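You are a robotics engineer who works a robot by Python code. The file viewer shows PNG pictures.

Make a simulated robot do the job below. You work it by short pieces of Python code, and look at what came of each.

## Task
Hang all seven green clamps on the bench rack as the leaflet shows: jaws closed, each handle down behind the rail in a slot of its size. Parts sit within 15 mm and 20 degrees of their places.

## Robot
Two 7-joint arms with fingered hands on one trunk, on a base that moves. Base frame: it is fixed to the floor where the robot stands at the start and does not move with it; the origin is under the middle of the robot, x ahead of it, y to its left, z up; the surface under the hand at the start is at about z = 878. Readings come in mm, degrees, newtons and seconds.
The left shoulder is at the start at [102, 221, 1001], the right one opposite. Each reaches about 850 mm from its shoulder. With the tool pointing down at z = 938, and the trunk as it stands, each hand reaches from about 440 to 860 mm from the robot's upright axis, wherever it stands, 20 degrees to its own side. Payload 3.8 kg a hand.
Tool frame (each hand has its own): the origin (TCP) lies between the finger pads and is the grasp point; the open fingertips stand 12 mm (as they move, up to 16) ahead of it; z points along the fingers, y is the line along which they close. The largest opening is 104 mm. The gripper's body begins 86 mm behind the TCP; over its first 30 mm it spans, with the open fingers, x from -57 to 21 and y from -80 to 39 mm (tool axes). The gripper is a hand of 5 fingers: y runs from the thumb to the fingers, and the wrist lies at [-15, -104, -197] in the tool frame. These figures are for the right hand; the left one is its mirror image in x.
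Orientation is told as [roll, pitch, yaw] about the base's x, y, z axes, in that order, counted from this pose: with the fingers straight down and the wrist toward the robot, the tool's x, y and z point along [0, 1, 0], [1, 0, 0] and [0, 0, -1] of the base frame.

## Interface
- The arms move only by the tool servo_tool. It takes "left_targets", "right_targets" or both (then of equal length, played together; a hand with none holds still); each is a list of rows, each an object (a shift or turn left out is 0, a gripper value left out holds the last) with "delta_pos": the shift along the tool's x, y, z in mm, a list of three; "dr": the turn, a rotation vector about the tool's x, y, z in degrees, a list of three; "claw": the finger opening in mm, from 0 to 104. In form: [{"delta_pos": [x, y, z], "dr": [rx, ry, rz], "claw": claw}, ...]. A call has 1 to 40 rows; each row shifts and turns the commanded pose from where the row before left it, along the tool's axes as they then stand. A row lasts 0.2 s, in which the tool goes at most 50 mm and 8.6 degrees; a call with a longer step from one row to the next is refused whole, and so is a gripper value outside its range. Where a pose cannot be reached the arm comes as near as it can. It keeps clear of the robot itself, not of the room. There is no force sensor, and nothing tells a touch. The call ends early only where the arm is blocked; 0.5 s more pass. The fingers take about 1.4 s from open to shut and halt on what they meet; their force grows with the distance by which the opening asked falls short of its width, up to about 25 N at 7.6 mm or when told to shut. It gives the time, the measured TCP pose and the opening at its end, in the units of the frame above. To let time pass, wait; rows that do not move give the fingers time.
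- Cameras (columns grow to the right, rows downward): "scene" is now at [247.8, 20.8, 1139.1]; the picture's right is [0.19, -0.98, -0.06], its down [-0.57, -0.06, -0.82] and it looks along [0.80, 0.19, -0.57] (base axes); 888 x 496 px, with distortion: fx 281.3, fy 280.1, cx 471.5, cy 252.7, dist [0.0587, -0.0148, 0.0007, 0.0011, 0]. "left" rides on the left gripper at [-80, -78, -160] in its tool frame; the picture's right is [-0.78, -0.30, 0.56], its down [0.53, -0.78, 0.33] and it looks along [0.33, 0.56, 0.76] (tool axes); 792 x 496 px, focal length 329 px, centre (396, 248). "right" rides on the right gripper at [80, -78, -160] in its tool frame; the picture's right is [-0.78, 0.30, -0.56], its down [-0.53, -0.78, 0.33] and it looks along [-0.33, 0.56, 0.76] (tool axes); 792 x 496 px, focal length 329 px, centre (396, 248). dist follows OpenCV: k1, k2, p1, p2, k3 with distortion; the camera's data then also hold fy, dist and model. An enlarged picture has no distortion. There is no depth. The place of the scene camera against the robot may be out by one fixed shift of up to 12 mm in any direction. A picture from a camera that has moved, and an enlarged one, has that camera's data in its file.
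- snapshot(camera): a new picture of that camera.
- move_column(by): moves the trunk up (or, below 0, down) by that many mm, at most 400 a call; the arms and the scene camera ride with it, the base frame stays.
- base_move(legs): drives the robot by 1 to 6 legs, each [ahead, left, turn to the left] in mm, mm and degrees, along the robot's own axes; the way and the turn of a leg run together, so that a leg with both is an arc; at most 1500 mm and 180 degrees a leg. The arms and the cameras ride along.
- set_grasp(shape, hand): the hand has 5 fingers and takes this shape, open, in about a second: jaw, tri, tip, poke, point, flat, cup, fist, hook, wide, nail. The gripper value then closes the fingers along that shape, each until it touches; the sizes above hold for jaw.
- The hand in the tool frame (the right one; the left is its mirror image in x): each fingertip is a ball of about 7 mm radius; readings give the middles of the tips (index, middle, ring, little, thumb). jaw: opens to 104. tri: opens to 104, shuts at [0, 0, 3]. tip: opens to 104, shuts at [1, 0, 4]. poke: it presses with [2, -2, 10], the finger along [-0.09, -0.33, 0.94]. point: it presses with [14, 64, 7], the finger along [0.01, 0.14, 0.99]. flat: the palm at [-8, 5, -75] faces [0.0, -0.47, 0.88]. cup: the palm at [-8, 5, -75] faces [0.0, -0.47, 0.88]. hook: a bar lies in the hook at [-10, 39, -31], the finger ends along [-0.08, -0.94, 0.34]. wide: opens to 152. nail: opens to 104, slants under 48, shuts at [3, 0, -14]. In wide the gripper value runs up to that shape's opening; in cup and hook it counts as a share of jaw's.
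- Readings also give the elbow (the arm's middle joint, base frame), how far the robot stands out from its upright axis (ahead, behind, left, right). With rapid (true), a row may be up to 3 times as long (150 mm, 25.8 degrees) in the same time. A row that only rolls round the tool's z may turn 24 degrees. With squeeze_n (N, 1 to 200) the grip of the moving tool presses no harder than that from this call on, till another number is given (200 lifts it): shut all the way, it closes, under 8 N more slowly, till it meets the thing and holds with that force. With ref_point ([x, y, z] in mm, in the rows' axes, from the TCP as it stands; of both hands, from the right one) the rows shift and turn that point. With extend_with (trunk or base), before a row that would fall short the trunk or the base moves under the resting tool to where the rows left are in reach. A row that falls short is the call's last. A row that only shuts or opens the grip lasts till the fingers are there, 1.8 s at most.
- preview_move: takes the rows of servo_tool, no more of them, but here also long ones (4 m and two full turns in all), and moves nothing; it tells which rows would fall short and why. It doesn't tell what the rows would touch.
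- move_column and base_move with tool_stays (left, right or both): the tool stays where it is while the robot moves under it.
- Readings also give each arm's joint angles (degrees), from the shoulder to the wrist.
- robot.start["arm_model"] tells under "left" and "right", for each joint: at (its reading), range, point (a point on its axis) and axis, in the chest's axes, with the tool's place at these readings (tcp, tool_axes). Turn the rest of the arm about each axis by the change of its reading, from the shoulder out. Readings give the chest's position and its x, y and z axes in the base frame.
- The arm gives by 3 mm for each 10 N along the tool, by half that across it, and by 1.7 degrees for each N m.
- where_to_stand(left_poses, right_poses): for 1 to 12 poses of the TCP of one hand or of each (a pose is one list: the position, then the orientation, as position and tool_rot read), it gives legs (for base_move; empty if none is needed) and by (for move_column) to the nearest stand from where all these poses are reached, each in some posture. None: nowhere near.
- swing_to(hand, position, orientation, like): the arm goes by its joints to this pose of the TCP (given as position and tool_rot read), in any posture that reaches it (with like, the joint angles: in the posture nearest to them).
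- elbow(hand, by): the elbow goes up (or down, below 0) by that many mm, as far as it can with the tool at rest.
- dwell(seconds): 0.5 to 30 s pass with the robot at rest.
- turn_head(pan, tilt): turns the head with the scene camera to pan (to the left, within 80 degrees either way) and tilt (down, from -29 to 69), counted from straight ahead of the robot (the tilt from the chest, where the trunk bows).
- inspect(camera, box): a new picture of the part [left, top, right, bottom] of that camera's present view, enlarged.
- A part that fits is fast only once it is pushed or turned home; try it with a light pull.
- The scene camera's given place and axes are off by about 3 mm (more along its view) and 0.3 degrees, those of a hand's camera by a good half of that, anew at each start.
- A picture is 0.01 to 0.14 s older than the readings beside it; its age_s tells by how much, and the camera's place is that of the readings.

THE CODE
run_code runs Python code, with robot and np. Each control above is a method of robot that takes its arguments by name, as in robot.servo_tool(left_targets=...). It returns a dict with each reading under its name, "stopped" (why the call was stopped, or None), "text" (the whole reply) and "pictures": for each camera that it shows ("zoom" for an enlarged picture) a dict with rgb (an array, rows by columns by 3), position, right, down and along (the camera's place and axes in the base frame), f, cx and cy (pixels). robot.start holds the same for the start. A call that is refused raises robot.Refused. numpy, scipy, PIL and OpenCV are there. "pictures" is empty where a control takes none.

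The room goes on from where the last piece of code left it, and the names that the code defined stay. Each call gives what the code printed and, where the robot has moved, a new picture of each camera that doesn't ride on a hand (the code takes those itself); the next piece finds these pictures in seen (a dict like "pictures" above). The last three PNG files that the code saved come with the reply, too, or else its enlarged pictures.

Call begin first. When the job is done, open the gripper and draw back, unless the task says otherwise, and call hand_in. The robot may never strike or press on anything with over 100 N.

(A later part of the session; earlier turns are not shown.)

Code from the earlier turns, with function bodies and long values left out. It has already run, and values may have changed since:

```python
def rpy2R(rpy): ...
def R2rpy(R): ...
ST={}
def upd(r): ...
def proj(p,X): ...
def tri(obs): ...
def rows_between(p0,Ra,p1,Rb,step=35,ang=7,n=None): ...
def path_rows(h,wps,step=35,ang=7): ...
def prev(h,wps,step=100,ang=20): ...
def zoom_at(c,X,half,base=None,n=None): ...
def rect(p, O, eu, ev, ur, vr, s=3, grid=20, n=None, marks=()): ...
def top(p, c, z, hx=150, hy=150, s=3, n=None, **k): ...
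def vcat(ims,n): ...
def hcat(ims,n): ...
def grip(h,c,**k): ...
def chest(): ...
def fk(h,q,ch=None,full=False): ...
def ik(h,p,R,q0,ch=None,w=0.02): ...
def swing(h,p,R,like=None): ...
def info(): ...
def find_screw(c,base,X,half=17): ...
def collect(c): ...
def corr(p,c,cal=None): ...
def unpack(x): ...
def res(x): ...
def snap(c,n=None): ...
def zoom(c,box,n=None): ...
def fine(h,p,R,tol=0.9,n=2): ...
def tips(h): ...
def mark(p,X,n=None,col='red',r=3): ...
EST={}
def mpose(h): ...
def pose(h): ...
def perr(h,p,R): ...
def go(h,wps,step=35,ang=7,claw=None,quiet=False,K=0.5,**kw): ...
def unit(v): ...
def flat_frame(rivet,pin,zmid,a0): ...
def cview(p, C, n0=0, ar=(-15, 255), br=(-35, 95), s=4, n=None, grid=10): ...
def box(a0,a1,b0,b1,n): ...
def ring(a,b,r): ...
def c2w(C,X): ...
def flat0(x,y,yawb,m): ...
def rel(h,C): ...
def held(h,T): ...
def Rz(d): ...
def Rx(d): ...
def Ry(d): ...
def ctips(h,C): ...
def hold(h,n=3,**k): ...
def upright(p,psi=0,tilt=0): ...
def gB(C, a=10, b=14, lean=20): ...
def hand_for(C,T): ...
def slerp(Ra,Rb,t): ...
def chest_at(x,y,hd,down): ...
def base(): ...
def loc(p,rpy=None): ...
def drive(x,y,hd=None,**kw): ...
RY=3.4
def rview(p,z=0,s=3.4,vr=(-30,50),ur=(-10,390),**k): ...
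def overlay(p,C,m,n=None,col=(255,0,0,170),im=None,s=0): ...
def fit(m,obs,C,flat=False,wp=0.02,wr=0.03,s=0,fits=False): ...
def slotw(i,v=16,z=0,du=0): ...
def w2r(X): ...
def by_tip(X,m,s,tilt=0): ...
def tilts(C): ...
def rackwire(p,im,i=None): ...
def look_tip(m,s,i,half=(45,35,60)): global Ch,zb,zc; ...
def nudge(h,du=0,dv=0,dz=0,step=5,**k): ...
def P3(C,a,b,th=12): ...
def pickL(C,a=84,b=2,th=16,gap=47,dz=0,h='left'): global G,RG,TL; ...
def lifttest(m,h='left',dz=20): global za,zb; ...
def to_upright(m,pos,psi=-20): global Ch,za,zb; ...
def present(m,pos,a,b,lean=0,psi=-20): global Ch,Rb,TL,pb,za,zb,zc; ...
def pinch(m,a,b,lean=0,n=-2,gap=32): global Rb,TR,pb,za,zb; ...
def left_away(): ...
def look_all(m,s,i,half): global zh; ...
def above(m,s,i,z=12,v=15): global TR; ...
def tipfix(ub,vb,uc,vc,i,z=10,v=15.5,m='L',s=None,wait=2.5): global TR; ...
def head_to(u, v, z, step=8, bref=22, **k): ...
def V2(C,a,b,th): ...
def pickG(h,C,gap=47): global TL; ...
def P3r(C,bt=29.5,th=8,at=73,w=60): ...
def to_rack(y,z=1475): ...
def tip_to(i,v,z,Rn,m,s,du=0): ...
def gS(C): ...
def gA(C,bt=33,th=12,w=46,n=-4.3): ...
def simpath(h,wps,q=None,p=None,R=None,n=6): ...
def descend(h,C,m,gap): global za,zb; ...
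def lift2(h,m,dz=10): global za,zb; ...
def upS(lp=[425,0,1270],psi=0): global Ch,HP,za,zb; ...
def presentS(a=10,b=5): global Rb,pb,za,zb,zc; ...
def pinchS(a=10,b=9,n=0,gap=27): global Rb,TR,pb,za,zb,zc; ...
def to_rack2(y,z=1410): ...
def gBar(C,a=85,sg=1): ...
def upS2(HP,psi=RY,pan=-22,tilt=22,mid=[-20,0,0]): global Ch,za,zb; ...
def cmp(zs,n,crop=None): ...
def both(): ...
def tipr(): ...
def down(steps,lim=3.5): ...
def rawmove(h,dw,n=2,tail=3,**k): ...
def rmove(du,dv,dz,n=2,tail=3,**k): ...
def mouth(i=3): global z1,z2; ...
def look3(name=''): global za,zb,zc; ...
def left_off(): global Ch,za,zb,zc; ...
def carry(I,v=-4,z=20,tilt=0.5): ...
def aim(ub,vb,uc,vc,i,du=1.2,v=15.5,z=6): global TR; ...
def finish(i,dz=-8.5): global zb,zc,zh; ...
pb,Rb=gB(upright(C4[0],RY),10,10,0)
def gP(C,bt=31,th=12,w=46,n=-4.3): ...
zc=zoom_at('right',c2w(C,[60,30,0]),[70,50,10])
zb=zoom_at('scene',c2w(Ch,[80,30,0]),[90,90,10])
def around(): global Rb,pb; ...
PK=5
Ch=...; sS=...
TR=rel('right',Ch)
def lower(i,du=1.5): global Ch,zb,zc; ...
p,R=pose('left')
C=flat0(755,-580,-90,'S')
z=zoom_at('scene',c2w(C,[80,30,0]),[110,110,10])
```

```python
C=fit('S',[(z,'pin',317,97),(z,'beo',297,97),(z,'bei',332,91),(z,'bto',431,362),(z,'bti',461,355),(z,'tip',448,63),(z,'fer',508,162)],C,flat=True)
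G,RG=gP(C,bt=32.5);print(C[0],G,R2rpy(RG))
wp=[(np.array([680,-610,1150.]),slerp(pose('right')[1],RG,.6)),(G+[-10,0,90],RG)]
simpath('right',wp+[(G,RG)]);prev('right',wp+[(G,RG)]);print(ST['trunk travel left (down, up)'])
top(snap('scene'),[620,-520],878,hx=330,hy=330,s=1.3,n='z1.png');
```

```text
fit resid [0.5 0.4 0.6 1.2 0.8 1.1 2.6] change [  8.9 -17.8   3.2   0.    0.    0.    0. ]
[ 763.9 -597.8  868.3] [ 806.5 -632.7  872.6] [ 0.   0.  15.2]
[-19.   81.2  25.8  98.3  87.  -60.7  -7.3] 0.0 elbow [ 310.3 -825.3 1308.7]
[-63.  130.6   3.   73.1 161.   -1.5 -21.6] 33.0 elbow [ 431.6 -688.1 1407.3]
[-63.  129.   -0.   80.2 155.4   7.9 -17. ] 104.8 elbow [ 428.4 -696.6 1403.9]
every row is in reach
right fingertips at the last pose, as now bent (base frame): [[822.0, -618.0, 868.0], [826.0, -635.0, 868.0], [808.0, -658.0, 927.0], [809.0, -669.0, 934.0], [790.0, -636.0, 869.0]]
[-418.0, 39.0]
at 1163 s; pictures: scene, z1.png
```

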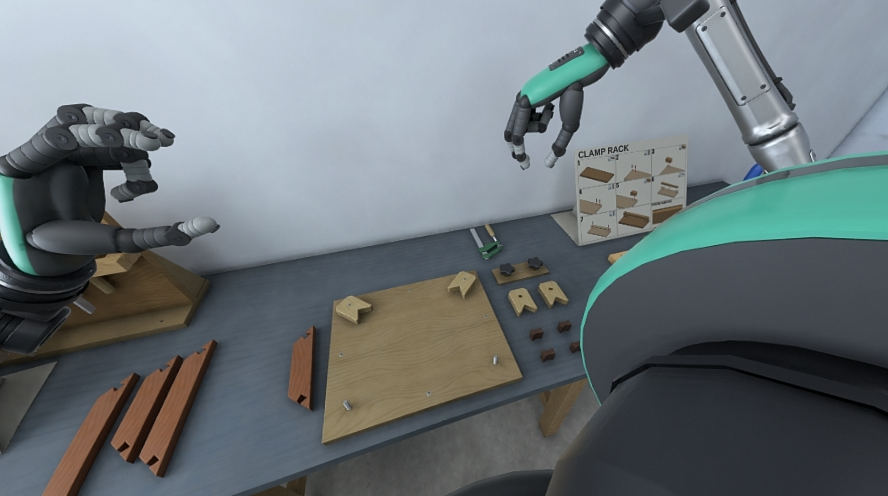

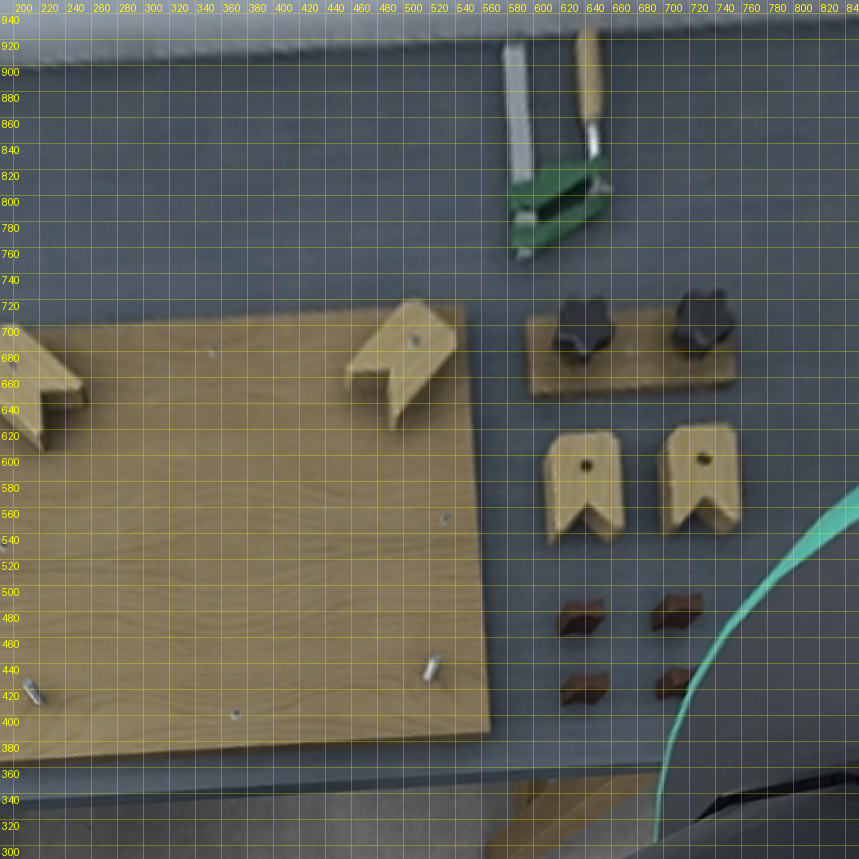

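```python
print(ik('right',G,RG,np.array([20,57,-30,65,59,-35,7.])))
upd(robot.move_column(by=-70));EST.clear()
print(ik('right',G,RG,np.array([20,57,-30,65,59,-35,7.])))
r=prev('right',wp+[(G,RG)])
if 'every row' in r['text']:
    go('right',wp,claw=58,squeeze_n=20)
    go('right',[(G+[0,0,50],RG)],step=20,quiet=True);fine('right',G+[0,0,50],RG)
    zc=zoom_at('right',c2w(C,[60,30,0]),[70,50,10]);overlay(zc,C,'S','z1.png');print(ST['right_elbow'])
```

```text
(array([ 42.8,  40.4, -28.3,  27.4,  66.9, -35.7, -24.3]), np.float64(0.05914506944485053))
(array([ 36.3,  53.2, -29.3,  52.9,  63. , -43.8,  -5.3]), np.float64(0.012038536385602093))
every row is in reach
right fingertips at the last pose, as now bent (base frame): [[821.0, -619.0, 867.0], [825.0, -635.0, 866.0], [807.0, -658.0, 925.0], [809.0, -669.0, 932.0], [790.0, -637.0, 867.0]]
right at [ 796.6 -632.5  960.8] [ 0.4  0.1 15.6] err [ 0.1  0.2 -1.8] [0.4 0.2 0.4] gap 57.1 q [ 29.8  54.9  -9.9  68.   54.6 -60.1  -2.1]
right fine [ 806.5 -632.4  922.5] [ 0.   0.1 15.1] err [ 0.   0.3 -0.1] [-0.   0.1 -0.1] q [ 32.   50.9 -12.   60.9  52.6 -55.6  -5. ]
[383.7, -714.8, 1126.1]
at 1170 s; pictures: scene, z1.png
```

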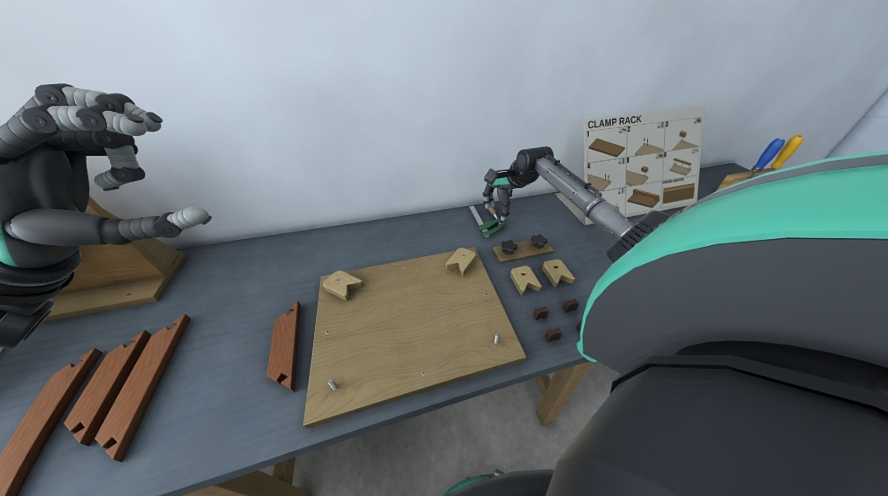

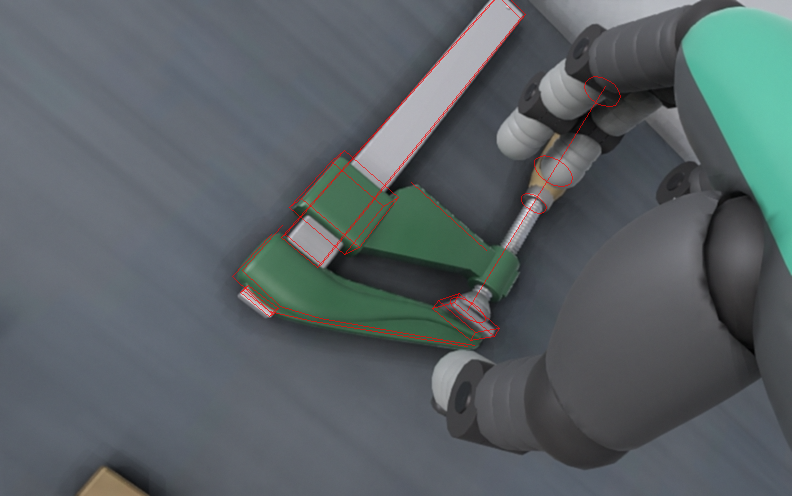

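```python
descend('right',C,'S',58)
ct=ctips('right',C)
if abs(ct[4][2])<3 and abs(ct[0][2])<3:
    grip('right',0);hold('right',5);TL=rel('right',C);print(ST['right_finger_gap'],ctips('right',C)[[0,1,4]])
    G=mpose('right')[0]
    lift2('right','S',dz=12)
```

```text
right fine [ 806.7 -632.6  892.8] [ 0.   0.1 15.1] err [0.2 0.1 0.2] [-0.   0.1 -0.1] q [ 32.   48.6 -12.6  56.8  52.3 -52.   -7.3]
at bottom [ 0.2 -0.   0.4] [[73.4 20.5 -0.7]
 [77.7 37.6 -0.5]
 [ 3.9 45.5 -0.8]]
right gap 39.1 [[9.1, 28.9, 3.6], [-8.9, 25.8, 3.4], [-25.3, -7.0, -59.6], [-35.1, -7.7, -66.2], [0.2, -27.2, 2.9]]
38.8 [[66.9 22.3 -0.9]
 [68.6 40.8 -1.1]
 [14.  42.9 -1.6]]
right at [ 805.9 -631.7  884.9] [-0.1  0.1 15.7] err [-0.7  1.   0.1] [-0.1  0.1  0.5] gap 38.7 q [ 31.8  48.  -12.6  55.9  52.6 -51.2  -8.5]
[[9.1, 28.9, 3.6], [-9.4, 26.6, 3.4], [-24.5, -5.4, -66.3], [-36.5, -4.9, -70.6], [0.2, -27.2, 2.9]]
at 1177 s; pictures: scene, z1.png, z2.png
```

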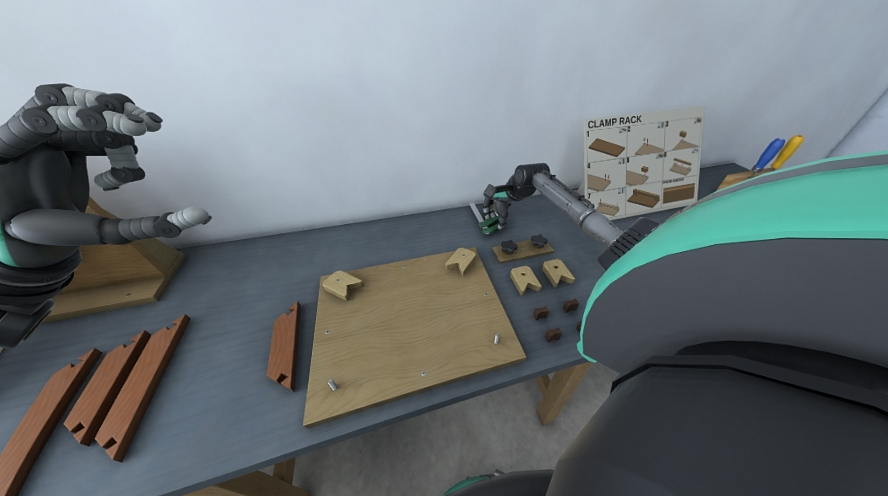

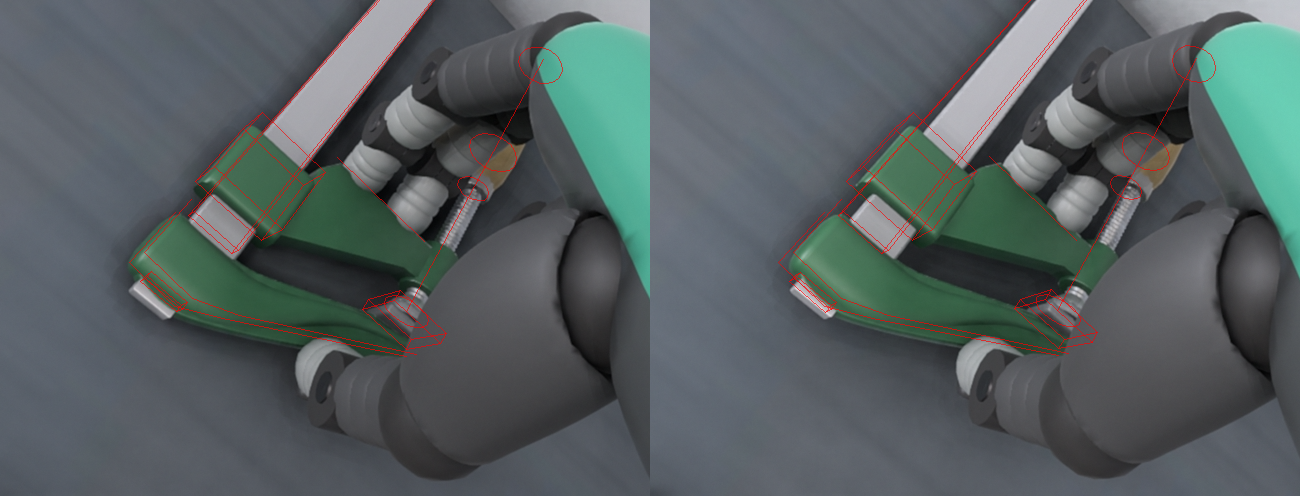

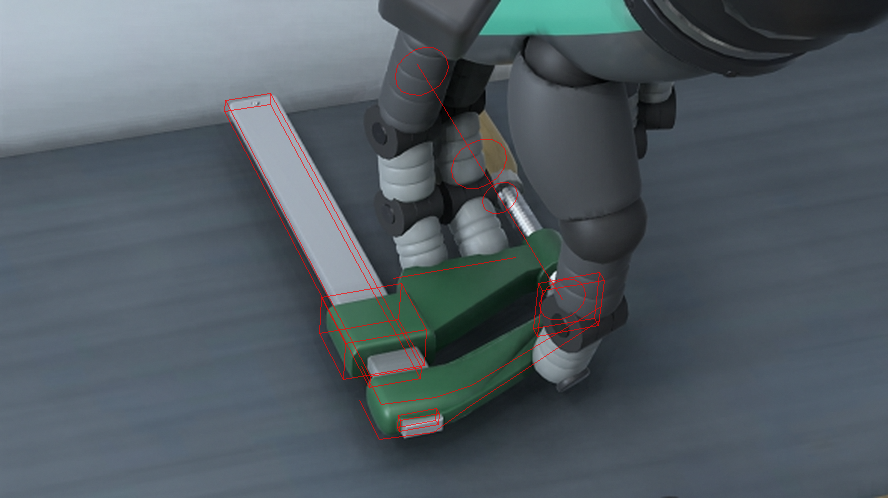

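```python
A=zoom('right',[250,150,480,320])
Rd=rpy2R([0,0,102])
wp=[(G+[-8,0,30],RG),(G+[-20,10,75],RG),(np.array([660,-510,950.]),slerp(RG,Rd,.3)),(np.array([480,-430,945.]),Rd)]
r=prev('right',wp)
if 'every row' in r['text']:
    go('right',wp,step=20,ang=4.5)
B=zoom('right',[250,150,480,320]);cmp([A,B],'z1.png',(60,0,730,496));print(ST['right_fingertips'],ST['right_elbow'])
Ch=held('right',TL);zb=zoom_at('scene',c2w(Ch,[80,30,0]),[90,90,10]);overlay(zb,Ch,'S','z2.png')
```

```text
every row is in reach
right fingertips at the last pose, as now bent (base frame): [[466.0, -402.0, 940.0], [484.0, -401.0, 940.0], [506.0, -428.0, 1010.0], [518.0, -426.0, 1015.0], [486.0, -455.0, 941.0]]
right at [ 480.9 -430.1  945.5] [ -0.2   0.2 101.6] err [ 0.9 -0.1  0.5] [-0.2 -0.2 -0.4] gap 38.6 q [ -0.4  62.   -8.9 119.4  87.4 -68.9 -49.8]
[[9.1, 28.9, 3.6], [-9.4, 26.6, 3.4], [-24.5, -5.4, -66.3], [-36.5, -4.9, -70.6], [0.2, -27.2, 2.9]] [310.7, -785.1, 1130.4]
at 1183 s; pictures: scene, z1.png, z2.png
```

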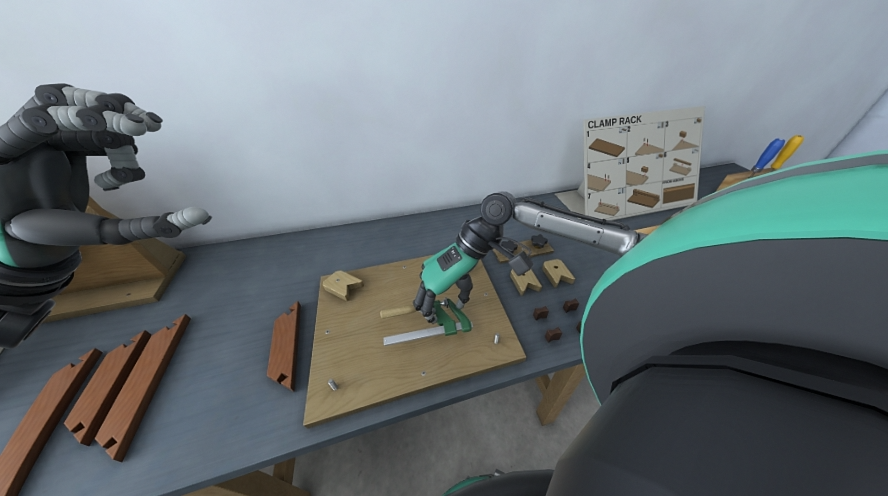

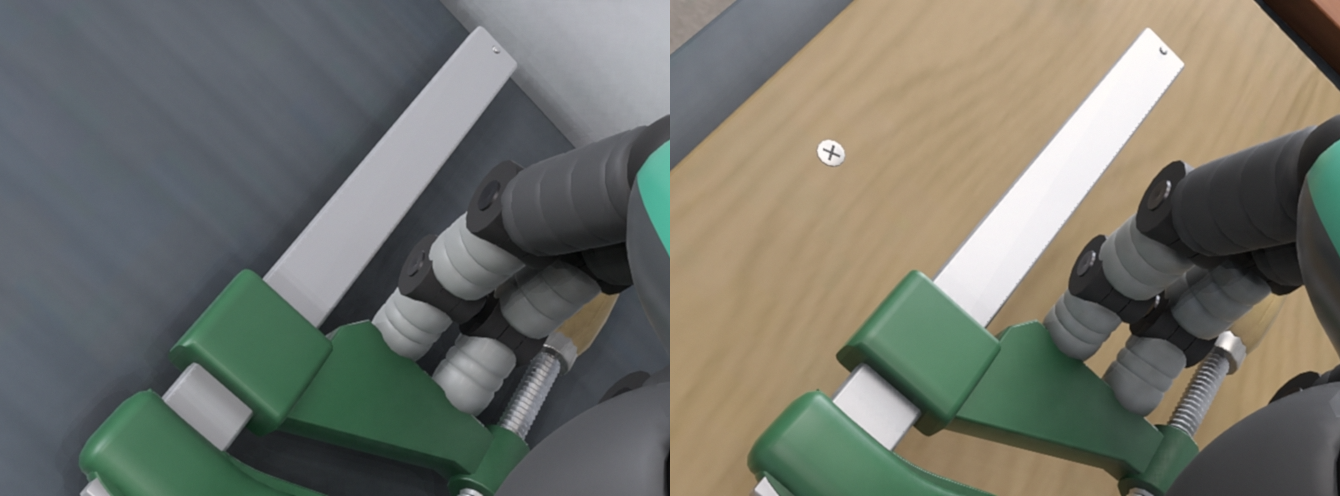

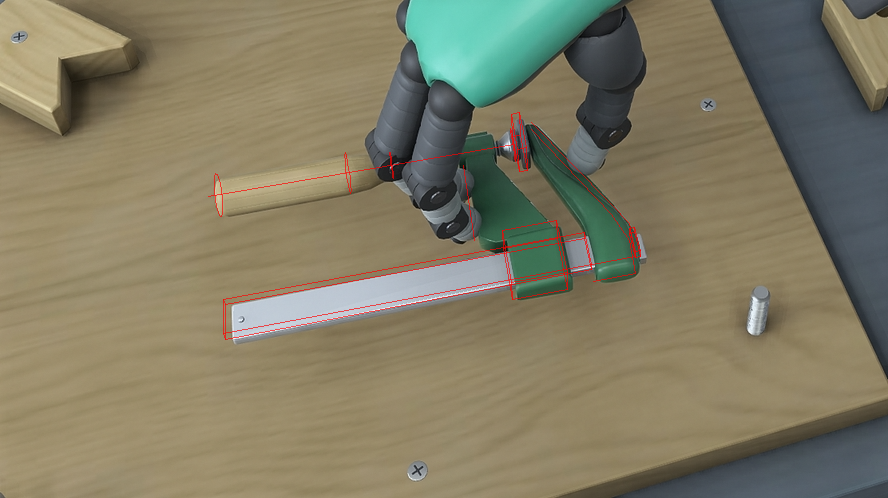

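```python
drive(35,-345,None);drive(35,245,None)
B2=zoom('right',[250,150,480,320]);cmp([B,B2],'z1.png',(60,0,730,496));print(ST['right_fingertips'],ST['right_position'])
```

```text
base [31.8, -347.5, 26.4] [532.0, 352.0, 458.0, 553.0]
base [34.0, 245.6, 27.3] [533.0, 364.0, 455.0, 555.0]
[[9.1, 28.9, 3.6], [-9.4, 26.6, 3.4], [-24.5, -5.4, -66.3], [-36.5, -4.9, -70.6], [0.2, -27.2, 2.9]] [456.4, 201.5, 944.9]
at 1188 s; pictures: scene, z1.png
```

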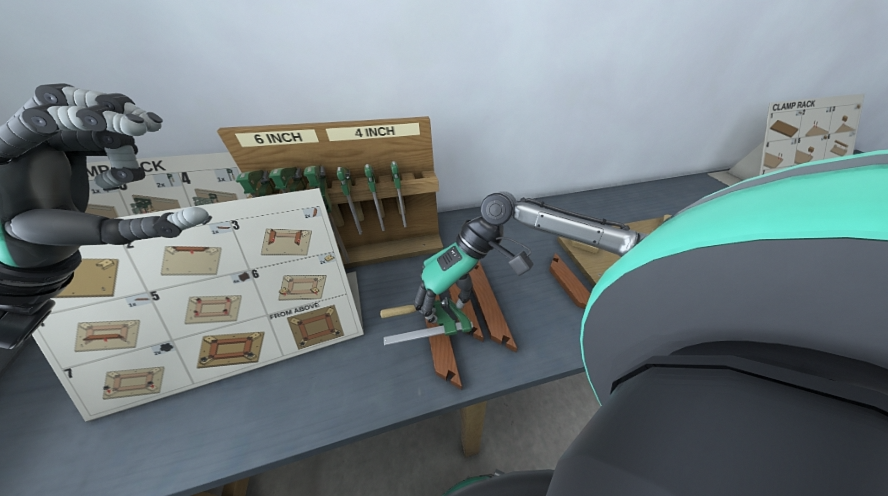

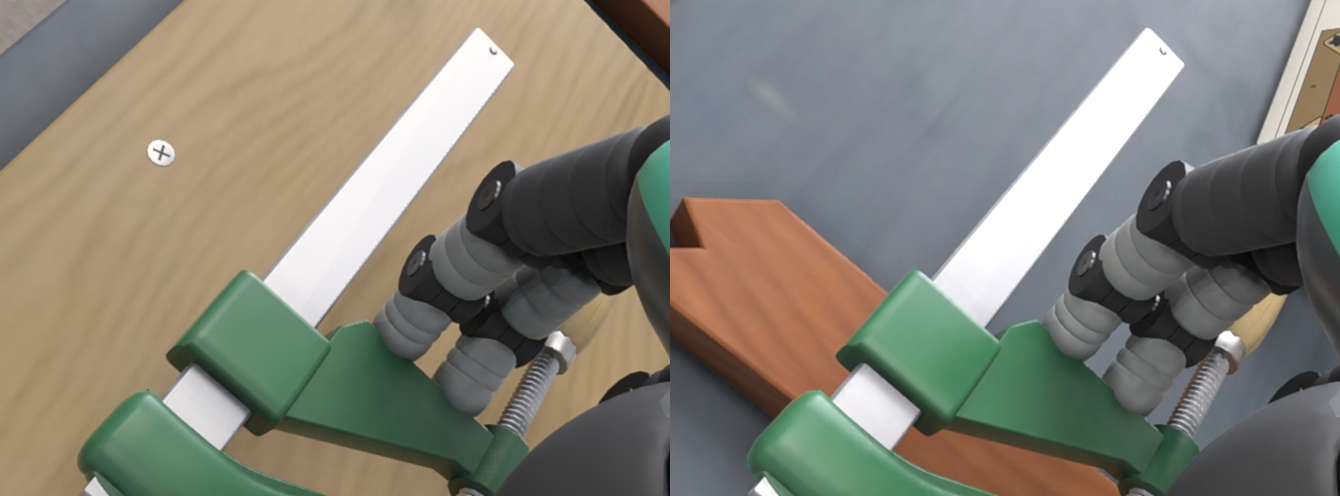

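```python
CD=flat0(366,294,0,'S');D=hand_for(CD,TL);print(D[0],R2rpy(D[1]))
wp=[(np.array([408,235,935.]),D[1]),(D[0]+[0,0,45],D[1]),(D[0]+[0,0,9],D[1])]
r=prev('right',wp)
if 'every row' in r['text']:
    r=go('right',wp,step=20,ang=4.5)
    if r['ok']:
        go('right',[(D[0]+[0,0,-1],D[1])],step=3)
        grip('right',55);hold('right',2)
        p,R=pose('right')
        go('right',[(p+[0,0,50],R)],step=15,quiet=True)
        upd(robot.move_column(by=70));EST.clear()
        drive(52,248,None)
        print(ST['right_position'],ST['right_joint angles'],ST['trunk travel left (down, up)'])
        simpath('right',[(np.array([520,260,1150.]),rpy2R([0,0,92])),(np.array([560,170,1340.]),rpy2R([0,0,85]))])
```

```text
[403.3 334.6 872.8] [ -0.1   0.  102.5]
every row is in reach
right fingertips at the last pose, as now bent (base frame): [[386.0, 361.0, 877.0], [404.0, 362.0, 878.0], [427.0, 335.0, 948.0], [438.0, 337.0, 953.0], [407.0, 308.0, 879.0]]
right at [398.7 332.3 880.1] [ -0.2   0.  102.6] err [-4.6 -2.3 -1.7] [ 0.  -0.1  0.1] gap 38.4 q [ 14.8  40.4 -34.6 114.4  61.5 -67.7 -36. ]
right at [405.1 336.9 872.4] [ -0.1   0.  102.6] err [1.8 2.3 0.6] [-0.   0.   0.1] gap 38.1 q [ 15.3  39.5 -35.1 112.3  61.6 -67.1 -37.3]
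right gap 55.1 [[7.9, 34.8, 3.6], [-9.8, 34.6, 4.2], [-24.7, -5.9, -57.0], [-37.0, -7.2, -63.1], [-0.1, -34.6, 2.9]]
base [53.1, 246.6, 27.2] [534.0, 363.0, 449.0, 489.0]
[423.9, 338.6, 992.7] [21.8, 43.8, -38.3, 115.4, 66.8, -68.7, -31.7] [-417.0, 39.0]
[ 33.2  55.4 -21.  114.4  85.9 -82.7 -26.2] 0.0 elbow [ 377.2  -98.4 1214.5]
[  60.6   58.8  -15.6  100.2   98.1 -105.7  -20.8] 0.0 elbow [ 412.1  -93.4 1292.6]
at 1199 s; pictures: scene
```

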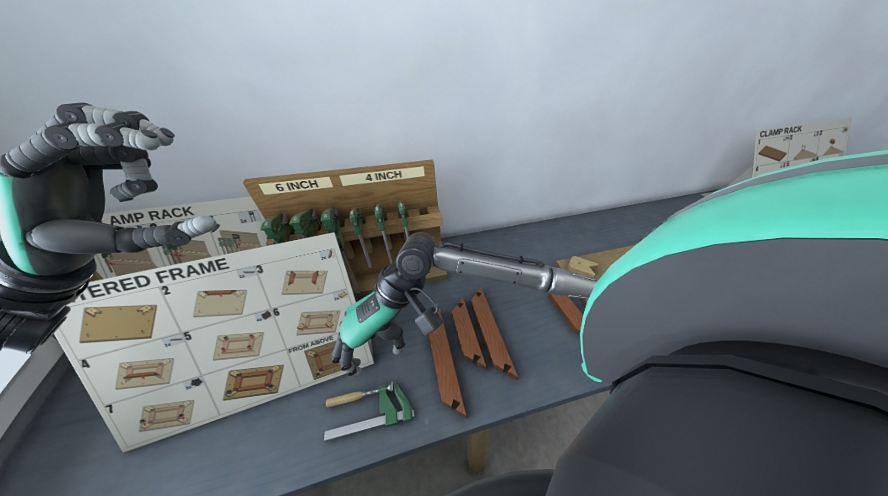

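```python
go('right',[(np.array([520,260,1150.]),rpy2R([0,0,92])),(np.array([575,150,1340.]),rpy2R([0,0,85]))],claw=26)
C=CD;z=zoom_at('scene',c2w(C,[80,30,0]),[70,80,10]);overlay(z,C,'S','z1.png')
```

```text
right at [ 573.4  152.2 1338.4] [ 0.1 -0.2 85.2] err [-1.6  2.2 -1.6] [0.2 0.1 0.2] gap 24.9 q [  60.1   61.6  -16.3   97.    99.6 -104.7  -25.4]
at 1202 s; pictures: scene, z1.png
```

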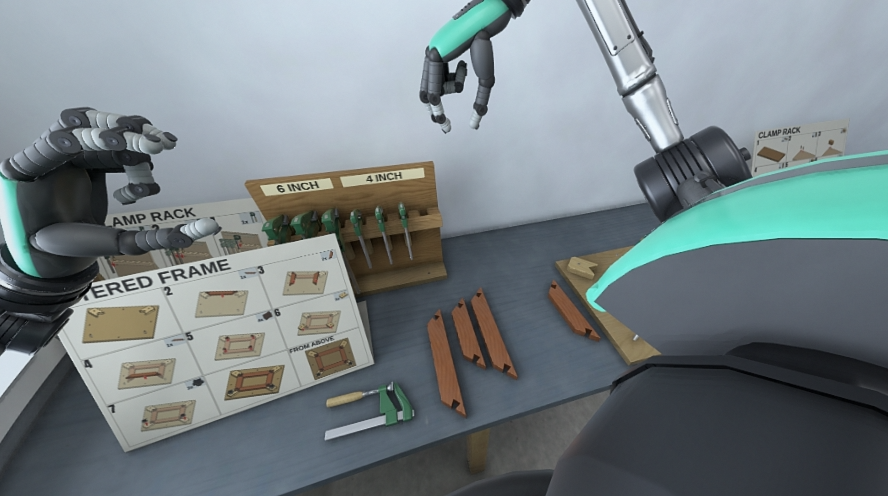

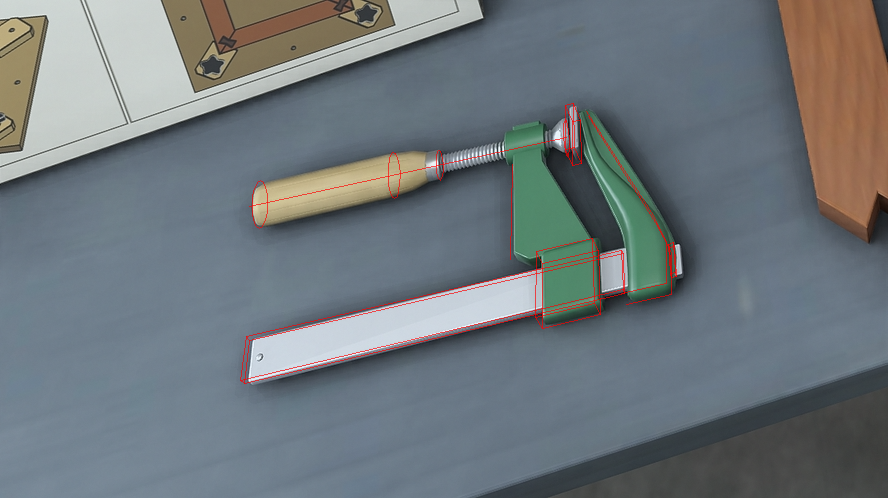

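```python
C=fit('S',[(z,'pin',260,357),(z,'beo',248,380),(z,'bei',252,339),(z,'bto',681,274),(z,'bti',679,244),(z,'tip',257,204),(z,'fer',433,166)],C,flat=True)
G,RG=gA(C,bt=33.5);print(G,R2rpy(RG))
p,R=pose('left')
wp=[(np.array([420,380,1150.]),slerp(R,RG,.5)),(G+[0,0,70],RG)]
r=prev('left',wp+[(G,RG)],step=35,ang=7)
if 'every row' in r['text']:
    go('left',wp,claw=60)
    za=zoom_at('left',c2w(C,[70,30,0]),[60,80,10]);overlay(za,C,'S','z1.png')
```

```text
fit resid [0.9 0.6 0.6 0.4 0.3 1.  1.5] change [-0.5 -2.   0.   0.   0.   0.   0. ]
[403.8 332.5 872.6] [  0.   0. -78.]
every row is in reach
left fingertips at the last pose, as now bent (base frame): [[403.0, 294.0, 870.0], [421.0, 298.0, 870.0], [427.0, 344.0, 929.0], [438.0, 347.0, 936.0], [396.0, 369.0, 871.0]]
left at [405.5 331.6 941.9] [  0.4  -0.2 -78. ] err [ 1.7 -0.9 -0.7] [-0.1 -0.4 -0. ] gap 60.5 q [  76.4   19.5 -108.4   89.3  -74.4   38.   130.7]
at 1206 s; pictures: scene, z1.png
```

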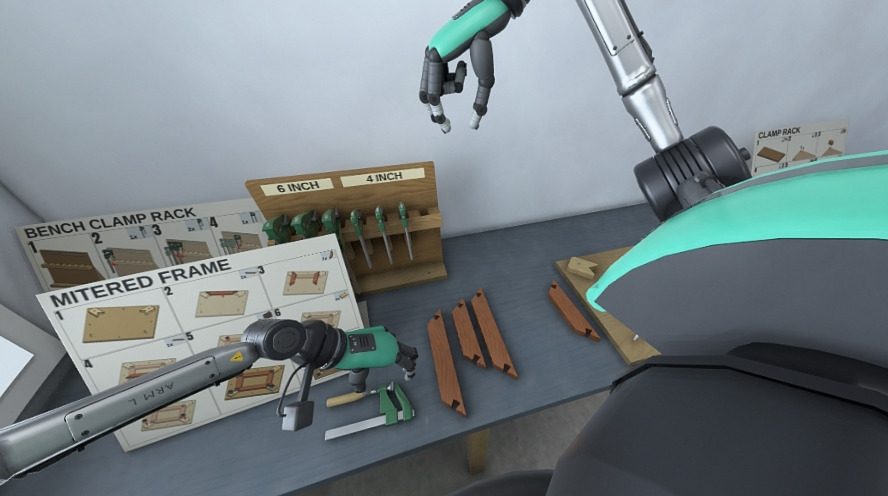

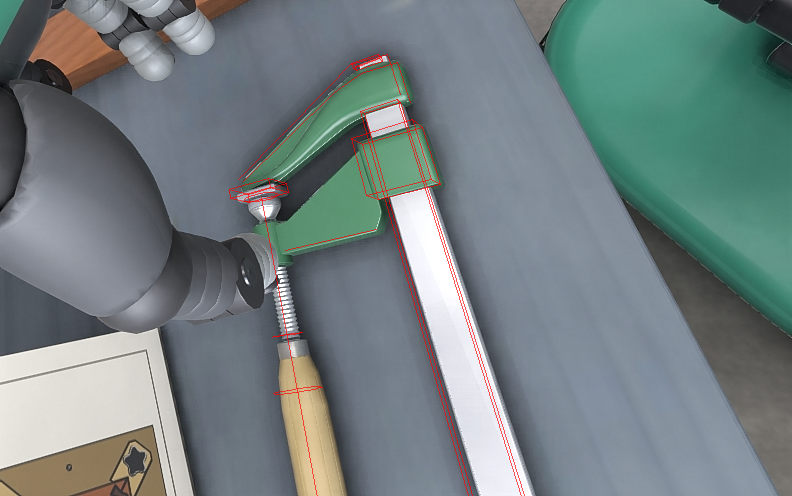

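```python
C=(C[0]+[-1.0,0.5,0],C[1]);G,RG=gA(C,bt=33.5,n=-4.0)
descend('left',C,'S',60)
ct=ctips('left',C)
if abs(ct[4][2])<2.5 and abs(ct[0][2])<2.5:
    grip('left',0);hold('left',5);TL=rel('left',C);print(ST['left_finger_gap'],ctips('left',C)[[0,1,4]])
    lift2('left','S')
```

```text
left fine [401.  333.4 890.4] [  0.3  -0.1 -78. ] err [-1.8  0.4 -1.9] [-0.  -0.3 -0. ] q [  70.1   17.6 -109.1   82.7  -74.4   35.7  124.7]
at bottom [0.5 0.9 1.2] [[ 2.4 37.4  0.2]
 [ 6.9 54.8 -0.7]
 [77.8 30.2 -1.3]]
left gap 41.8 [[-9.1, 29.3, 4.1], [9.0, 23.7, 4.0], [24.5, -7.2, -56.3], [36.3, -7.7, -63.2], [-0.5, -30.6, 2.4]]
36.2 [[11.4 36.9 -0.7]
 [19.9 52.2 -0.6]
 [69.2 32.5 -1.3]]
left at [402.2 332.7 881.1] [ -0.2   0.  -77.9] err [-0.6 -0.3 -1.2] [-0.   0.2  0.1] gap 36.0 q [  68.9   16.7 -109.    80.7  -74.    36.   123.5]
[[-7.8, 28.6, 3.9], [9.0, 23.4, 4.0], [25.4, -4.9, -66.4], [36.5, -5.1, -70.8], [0.0, -28.9, 3.3]]
at 1216 s; pictures: scene, z1.png, z2.png
```

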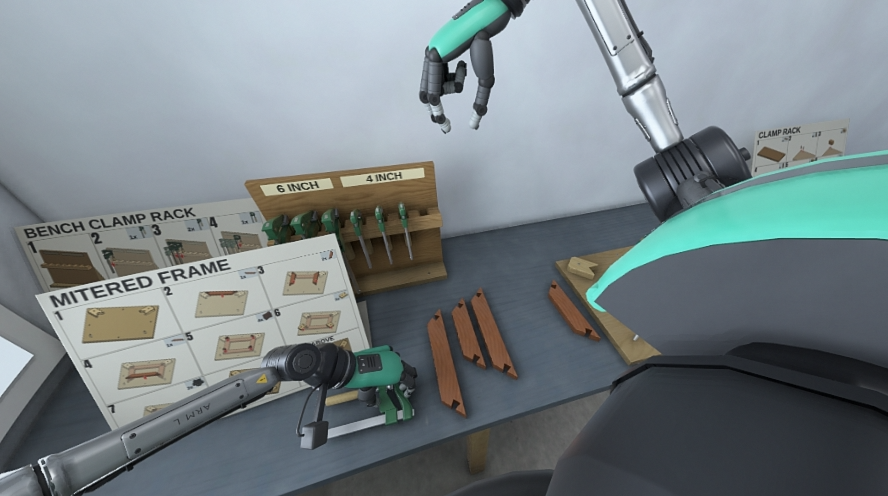

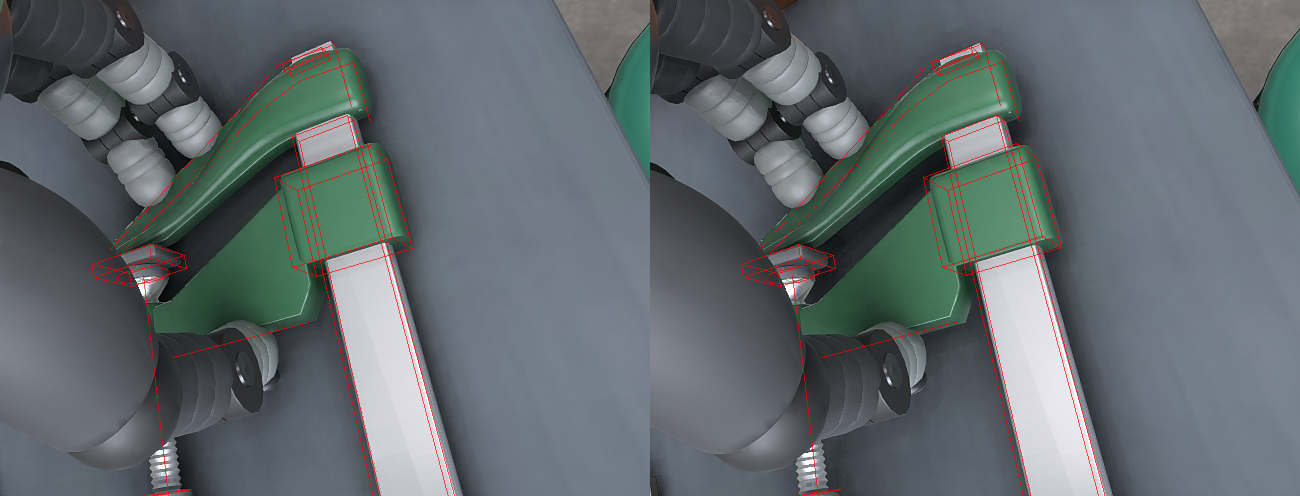

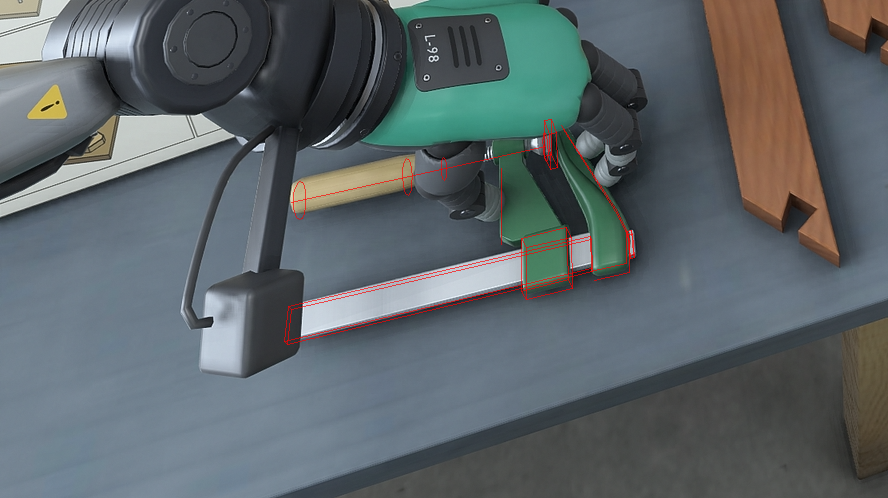

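```python
HP=np.array([480,272,1325.]);up=hand_for(upright(HP,RY),TL)
r=prev('left',[(G+[0,0,45],RG),((G+up[0])/2+[-20,0,0],slerp(RG,up[1],.5)),up],step=40,ang=8)
if 'every row' in r['text']: upS2(HP)
```

```text
every row is in reach
left fingertips at the last pose, as now bent (base frame): [[515.0, 276.0, 1312.0], [531.0, 277.0, 1304.0], [537.0, 347.0, 1274.0], [548.0, 353.0, 1271.0], [511.0, 277.0, 1255.0]]
left at [ 518.   277.3 1283.7] [-90.  -77.9   2.9] err [-0.4 -2.1  0.1] [-0.1  0.  -0.3] gap 35.2 q [ 51.6   2.7 -55.   60.5 -10.4  65.   90.3]
35.2 [[-9.3, 28.0, 4.4], [9.8, 23.5, 4.0], [25.4, -4.9, -66.4], [36.5, -5.1, -70.8], [1.0, -28.9, 2.3]] [180.3, 548.8, 1180.3]
at 1221 s; pictures: scene, z1.png, z2.png
```

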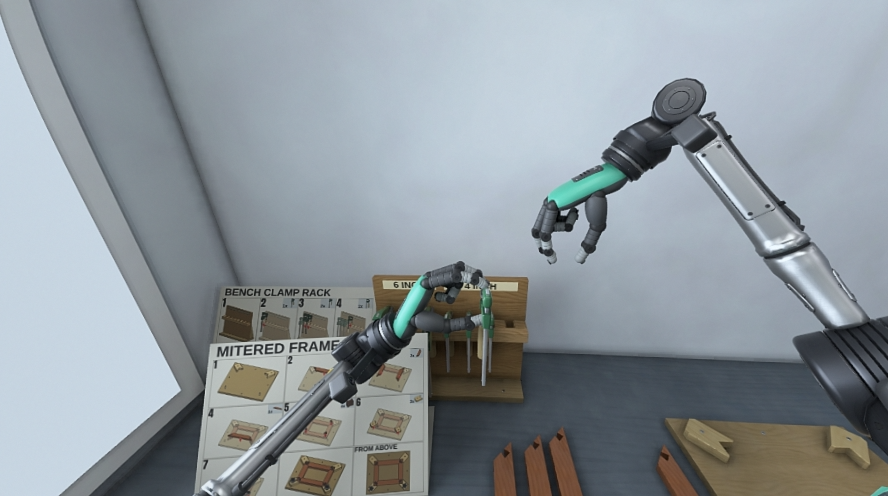

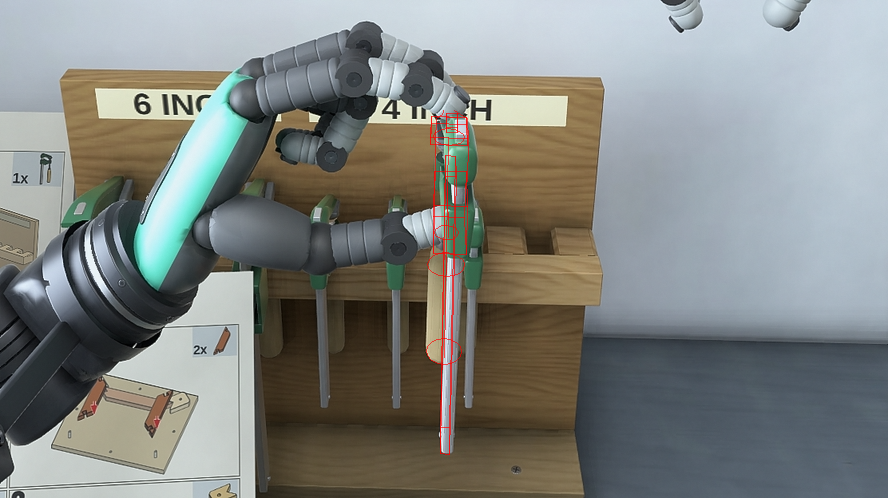

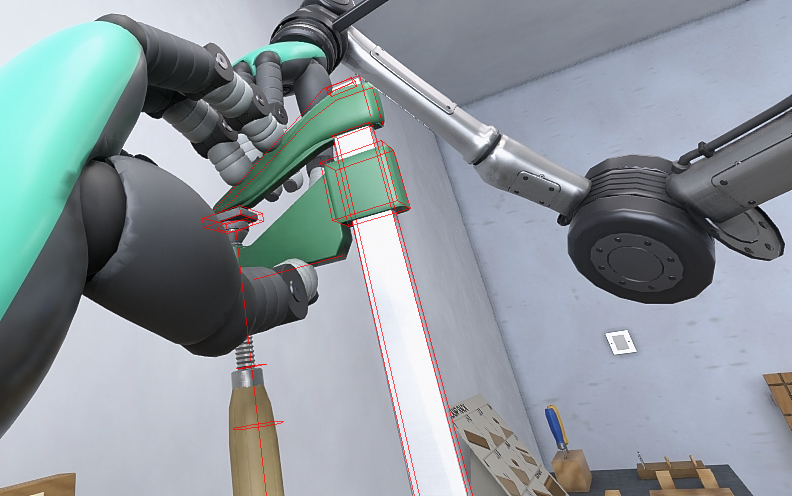

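```python
Ch=fit('S',[(zb,'top',461,123),(zb,'bem',447,452),(zb,'bolm',459,256),(zb,'tip',440,358),(za,'bto',357,77),(za,'bil',338,220),(za,'biu',327,163),(za,'bol',399,207),(za,'bou',386,146),(za,'fer',247,380)],Ch)
TL=rel('left',Ch);print(tilts(Ch),ctips('left',Ch)[[0,1,4]])
def around(a=11.3):
    global pb,Rb
    pb,Rb=gB(Ch,a,10.5,0);pb=pb-1.0*Ch[1][:,2];print(pb,R2rpy(Rb))
    go('right',[(pb+[10,-50,85],Rb),(pb-Rb[:,2]*45,Rb)],claw=25)
    go('right',[(pb-Rb[:,2]*20,Rb)],step=12,quiet=True);go('right',[(pb,Rb)],step=7,quiet=True);fine('right',pb,Rb,tol=1.3,n=1)
    print(ctips('right',Ch)[[0,1,4]]);look3()
around()
```

```text
fit resid [0.5 1.  0.6 1.3 1.7 0.2 1.  1.5 0.1 1.3] change [-0.5 -2.9 -0.5  0.7 -0.4  3.6  0. ]
[-3.6  0.7  0.4] [[11.5 36.4 -2.4]
 [20.  54.1 -1.5]
 [69.3 34.3 -4. ]]
[ 489.7  269.2 1313. ] [-0.4 -0.7 97. ]
right at [ 490.2  261.7 1357. ] [-0.4 -0.6 96.7] err [ 0.8 -6.9 -1. ] [-0.1 -0.  -0.3] gap 24.8 q [ 75.   54.4 -34.2 106.5 105.8 -97.8 -15. ]
right fine [ 490.2  268.4 1311.6] [-0.3 -0.6 96.7] err [ 0.5 -0.8 -1.4] [-0.1  0.1 -0.3] q [ 67.7  57.1 -34.4 110.9 103.6 -92.2 -17. ]
[[ 16.5   2.9 -20.9]
 [ 16.1  19.7 -20.6]
 [ 15.4  11.4  19.9]]
at 1226 s; pictures: scene, z1.png, z2.png, z3.png
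```

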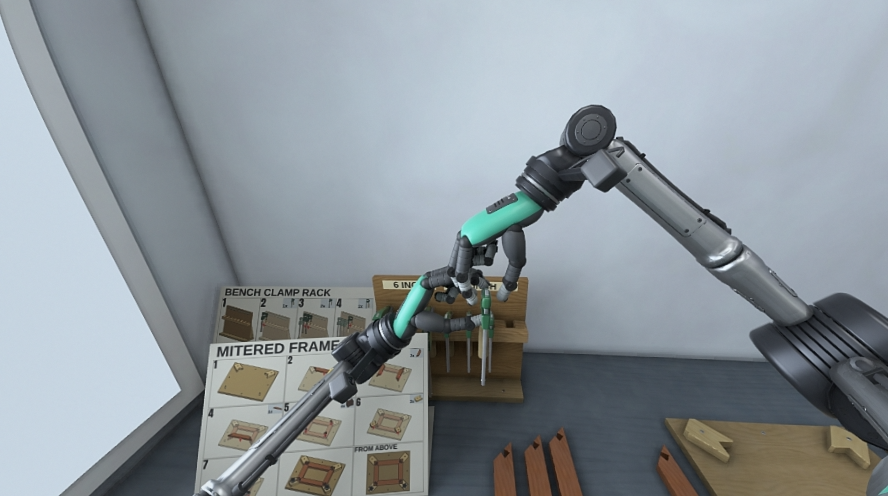

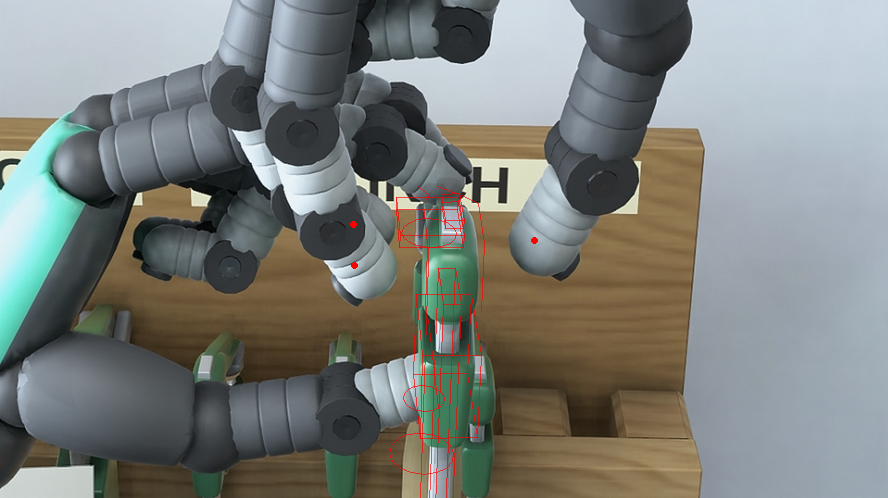

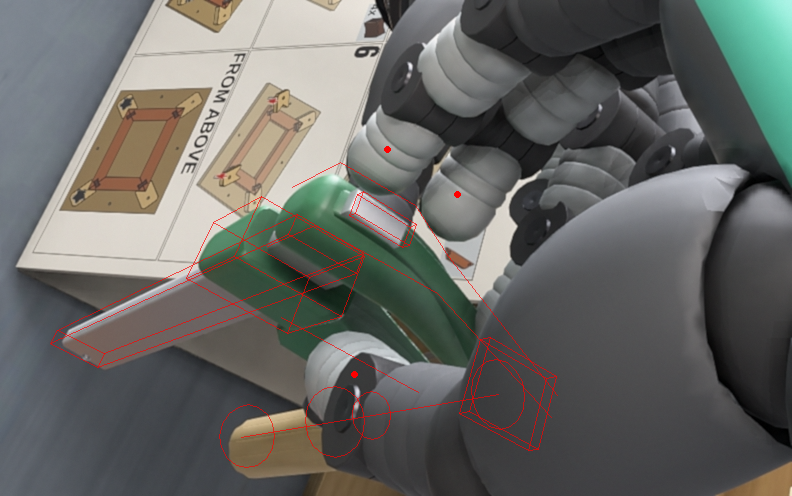

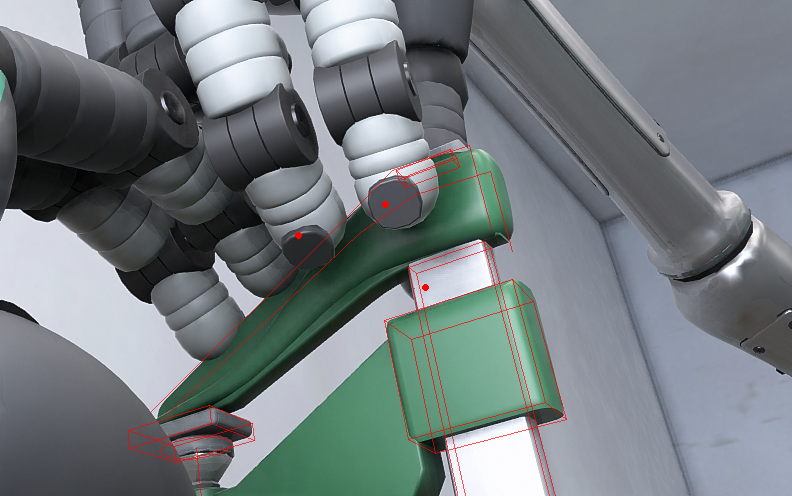

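```python
rmove(-1.5,-0.5,1.5,n=1,tail=2)
grip('right',0,squeeze_n=10);hold('right',5);print(ST['right_finger_gap'],ST['right_fingertips'],ctips('right',Ch)[[0,1,4]])
TR=rel('right',Ch)
za=zoom_at('left',c2w(Ch,[15,15,0]),[35,10,35]);overlay(za,Ch,'S','z3.png')
ct=ctips('right',Ch)
if 3<ST['right_finger_gap']<9 and 11<ct[0][0]<17:
    A0=both()
    grip('left',48);hold('left',3);grip('left',60);hold('left',3)
    A1=both();upd(robot.dwell(seconds=2));A2=both()
    print(ST['right_finger_gap'],ST['right_fingertips'])
    cmp([A0[0],A1[0],A2[0]],'z1.png',(270,0,620,496));cmp([A0[1],A1[1],A2[1]],'z2.png',(230,0,730,496))
```

```text
right gap 7.0 [[8.8, 8.5, 4.0], [-9.1, 8.2, 3.8], [-25.3, -7.2, -57.9], [-36.0, -7.8, -63.6], [1.6, -13.2, 2.9]]
5.9 [[9.3, 7.5, 3.7], [-9.1, 8.2, 3.8], [-25.5, -5.5, -64.7], [-37.1, -6.2, -69.3], [-0.1, -13.2, 2.6]] [[ 14.    1.8 -11. ]
 [ 14.1  20.2 -11.6]
 [ 12.9  11.2   9.7]]
left gap 49.6 [[-9.1, 30.9, 4.0], [9.2, 31.9, 3.6], [25.5, -6.9, -57.8], [36.6, -7.4, -64.9], [-0.8, -33.9, 2.7]]
left gap 59.5 [[-8.7, 37.0, 3.2], [8.7, 37.4, 4.2], [25.3, -6.5, -55.0], [36.5, -8.2, -61.8], [0.0, -38.1, 2.9]]
6.1 [[9.3, 7.5, 3.7], [-9.1, 8.2, 3.8], [-25.0, -4.3, -66.2], [-37.1, -6.2, -69.3], [1.0, -13.0, 3.2]]
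at 1235 s; pictures: scene, z3.png, z1.png, z2.png
```

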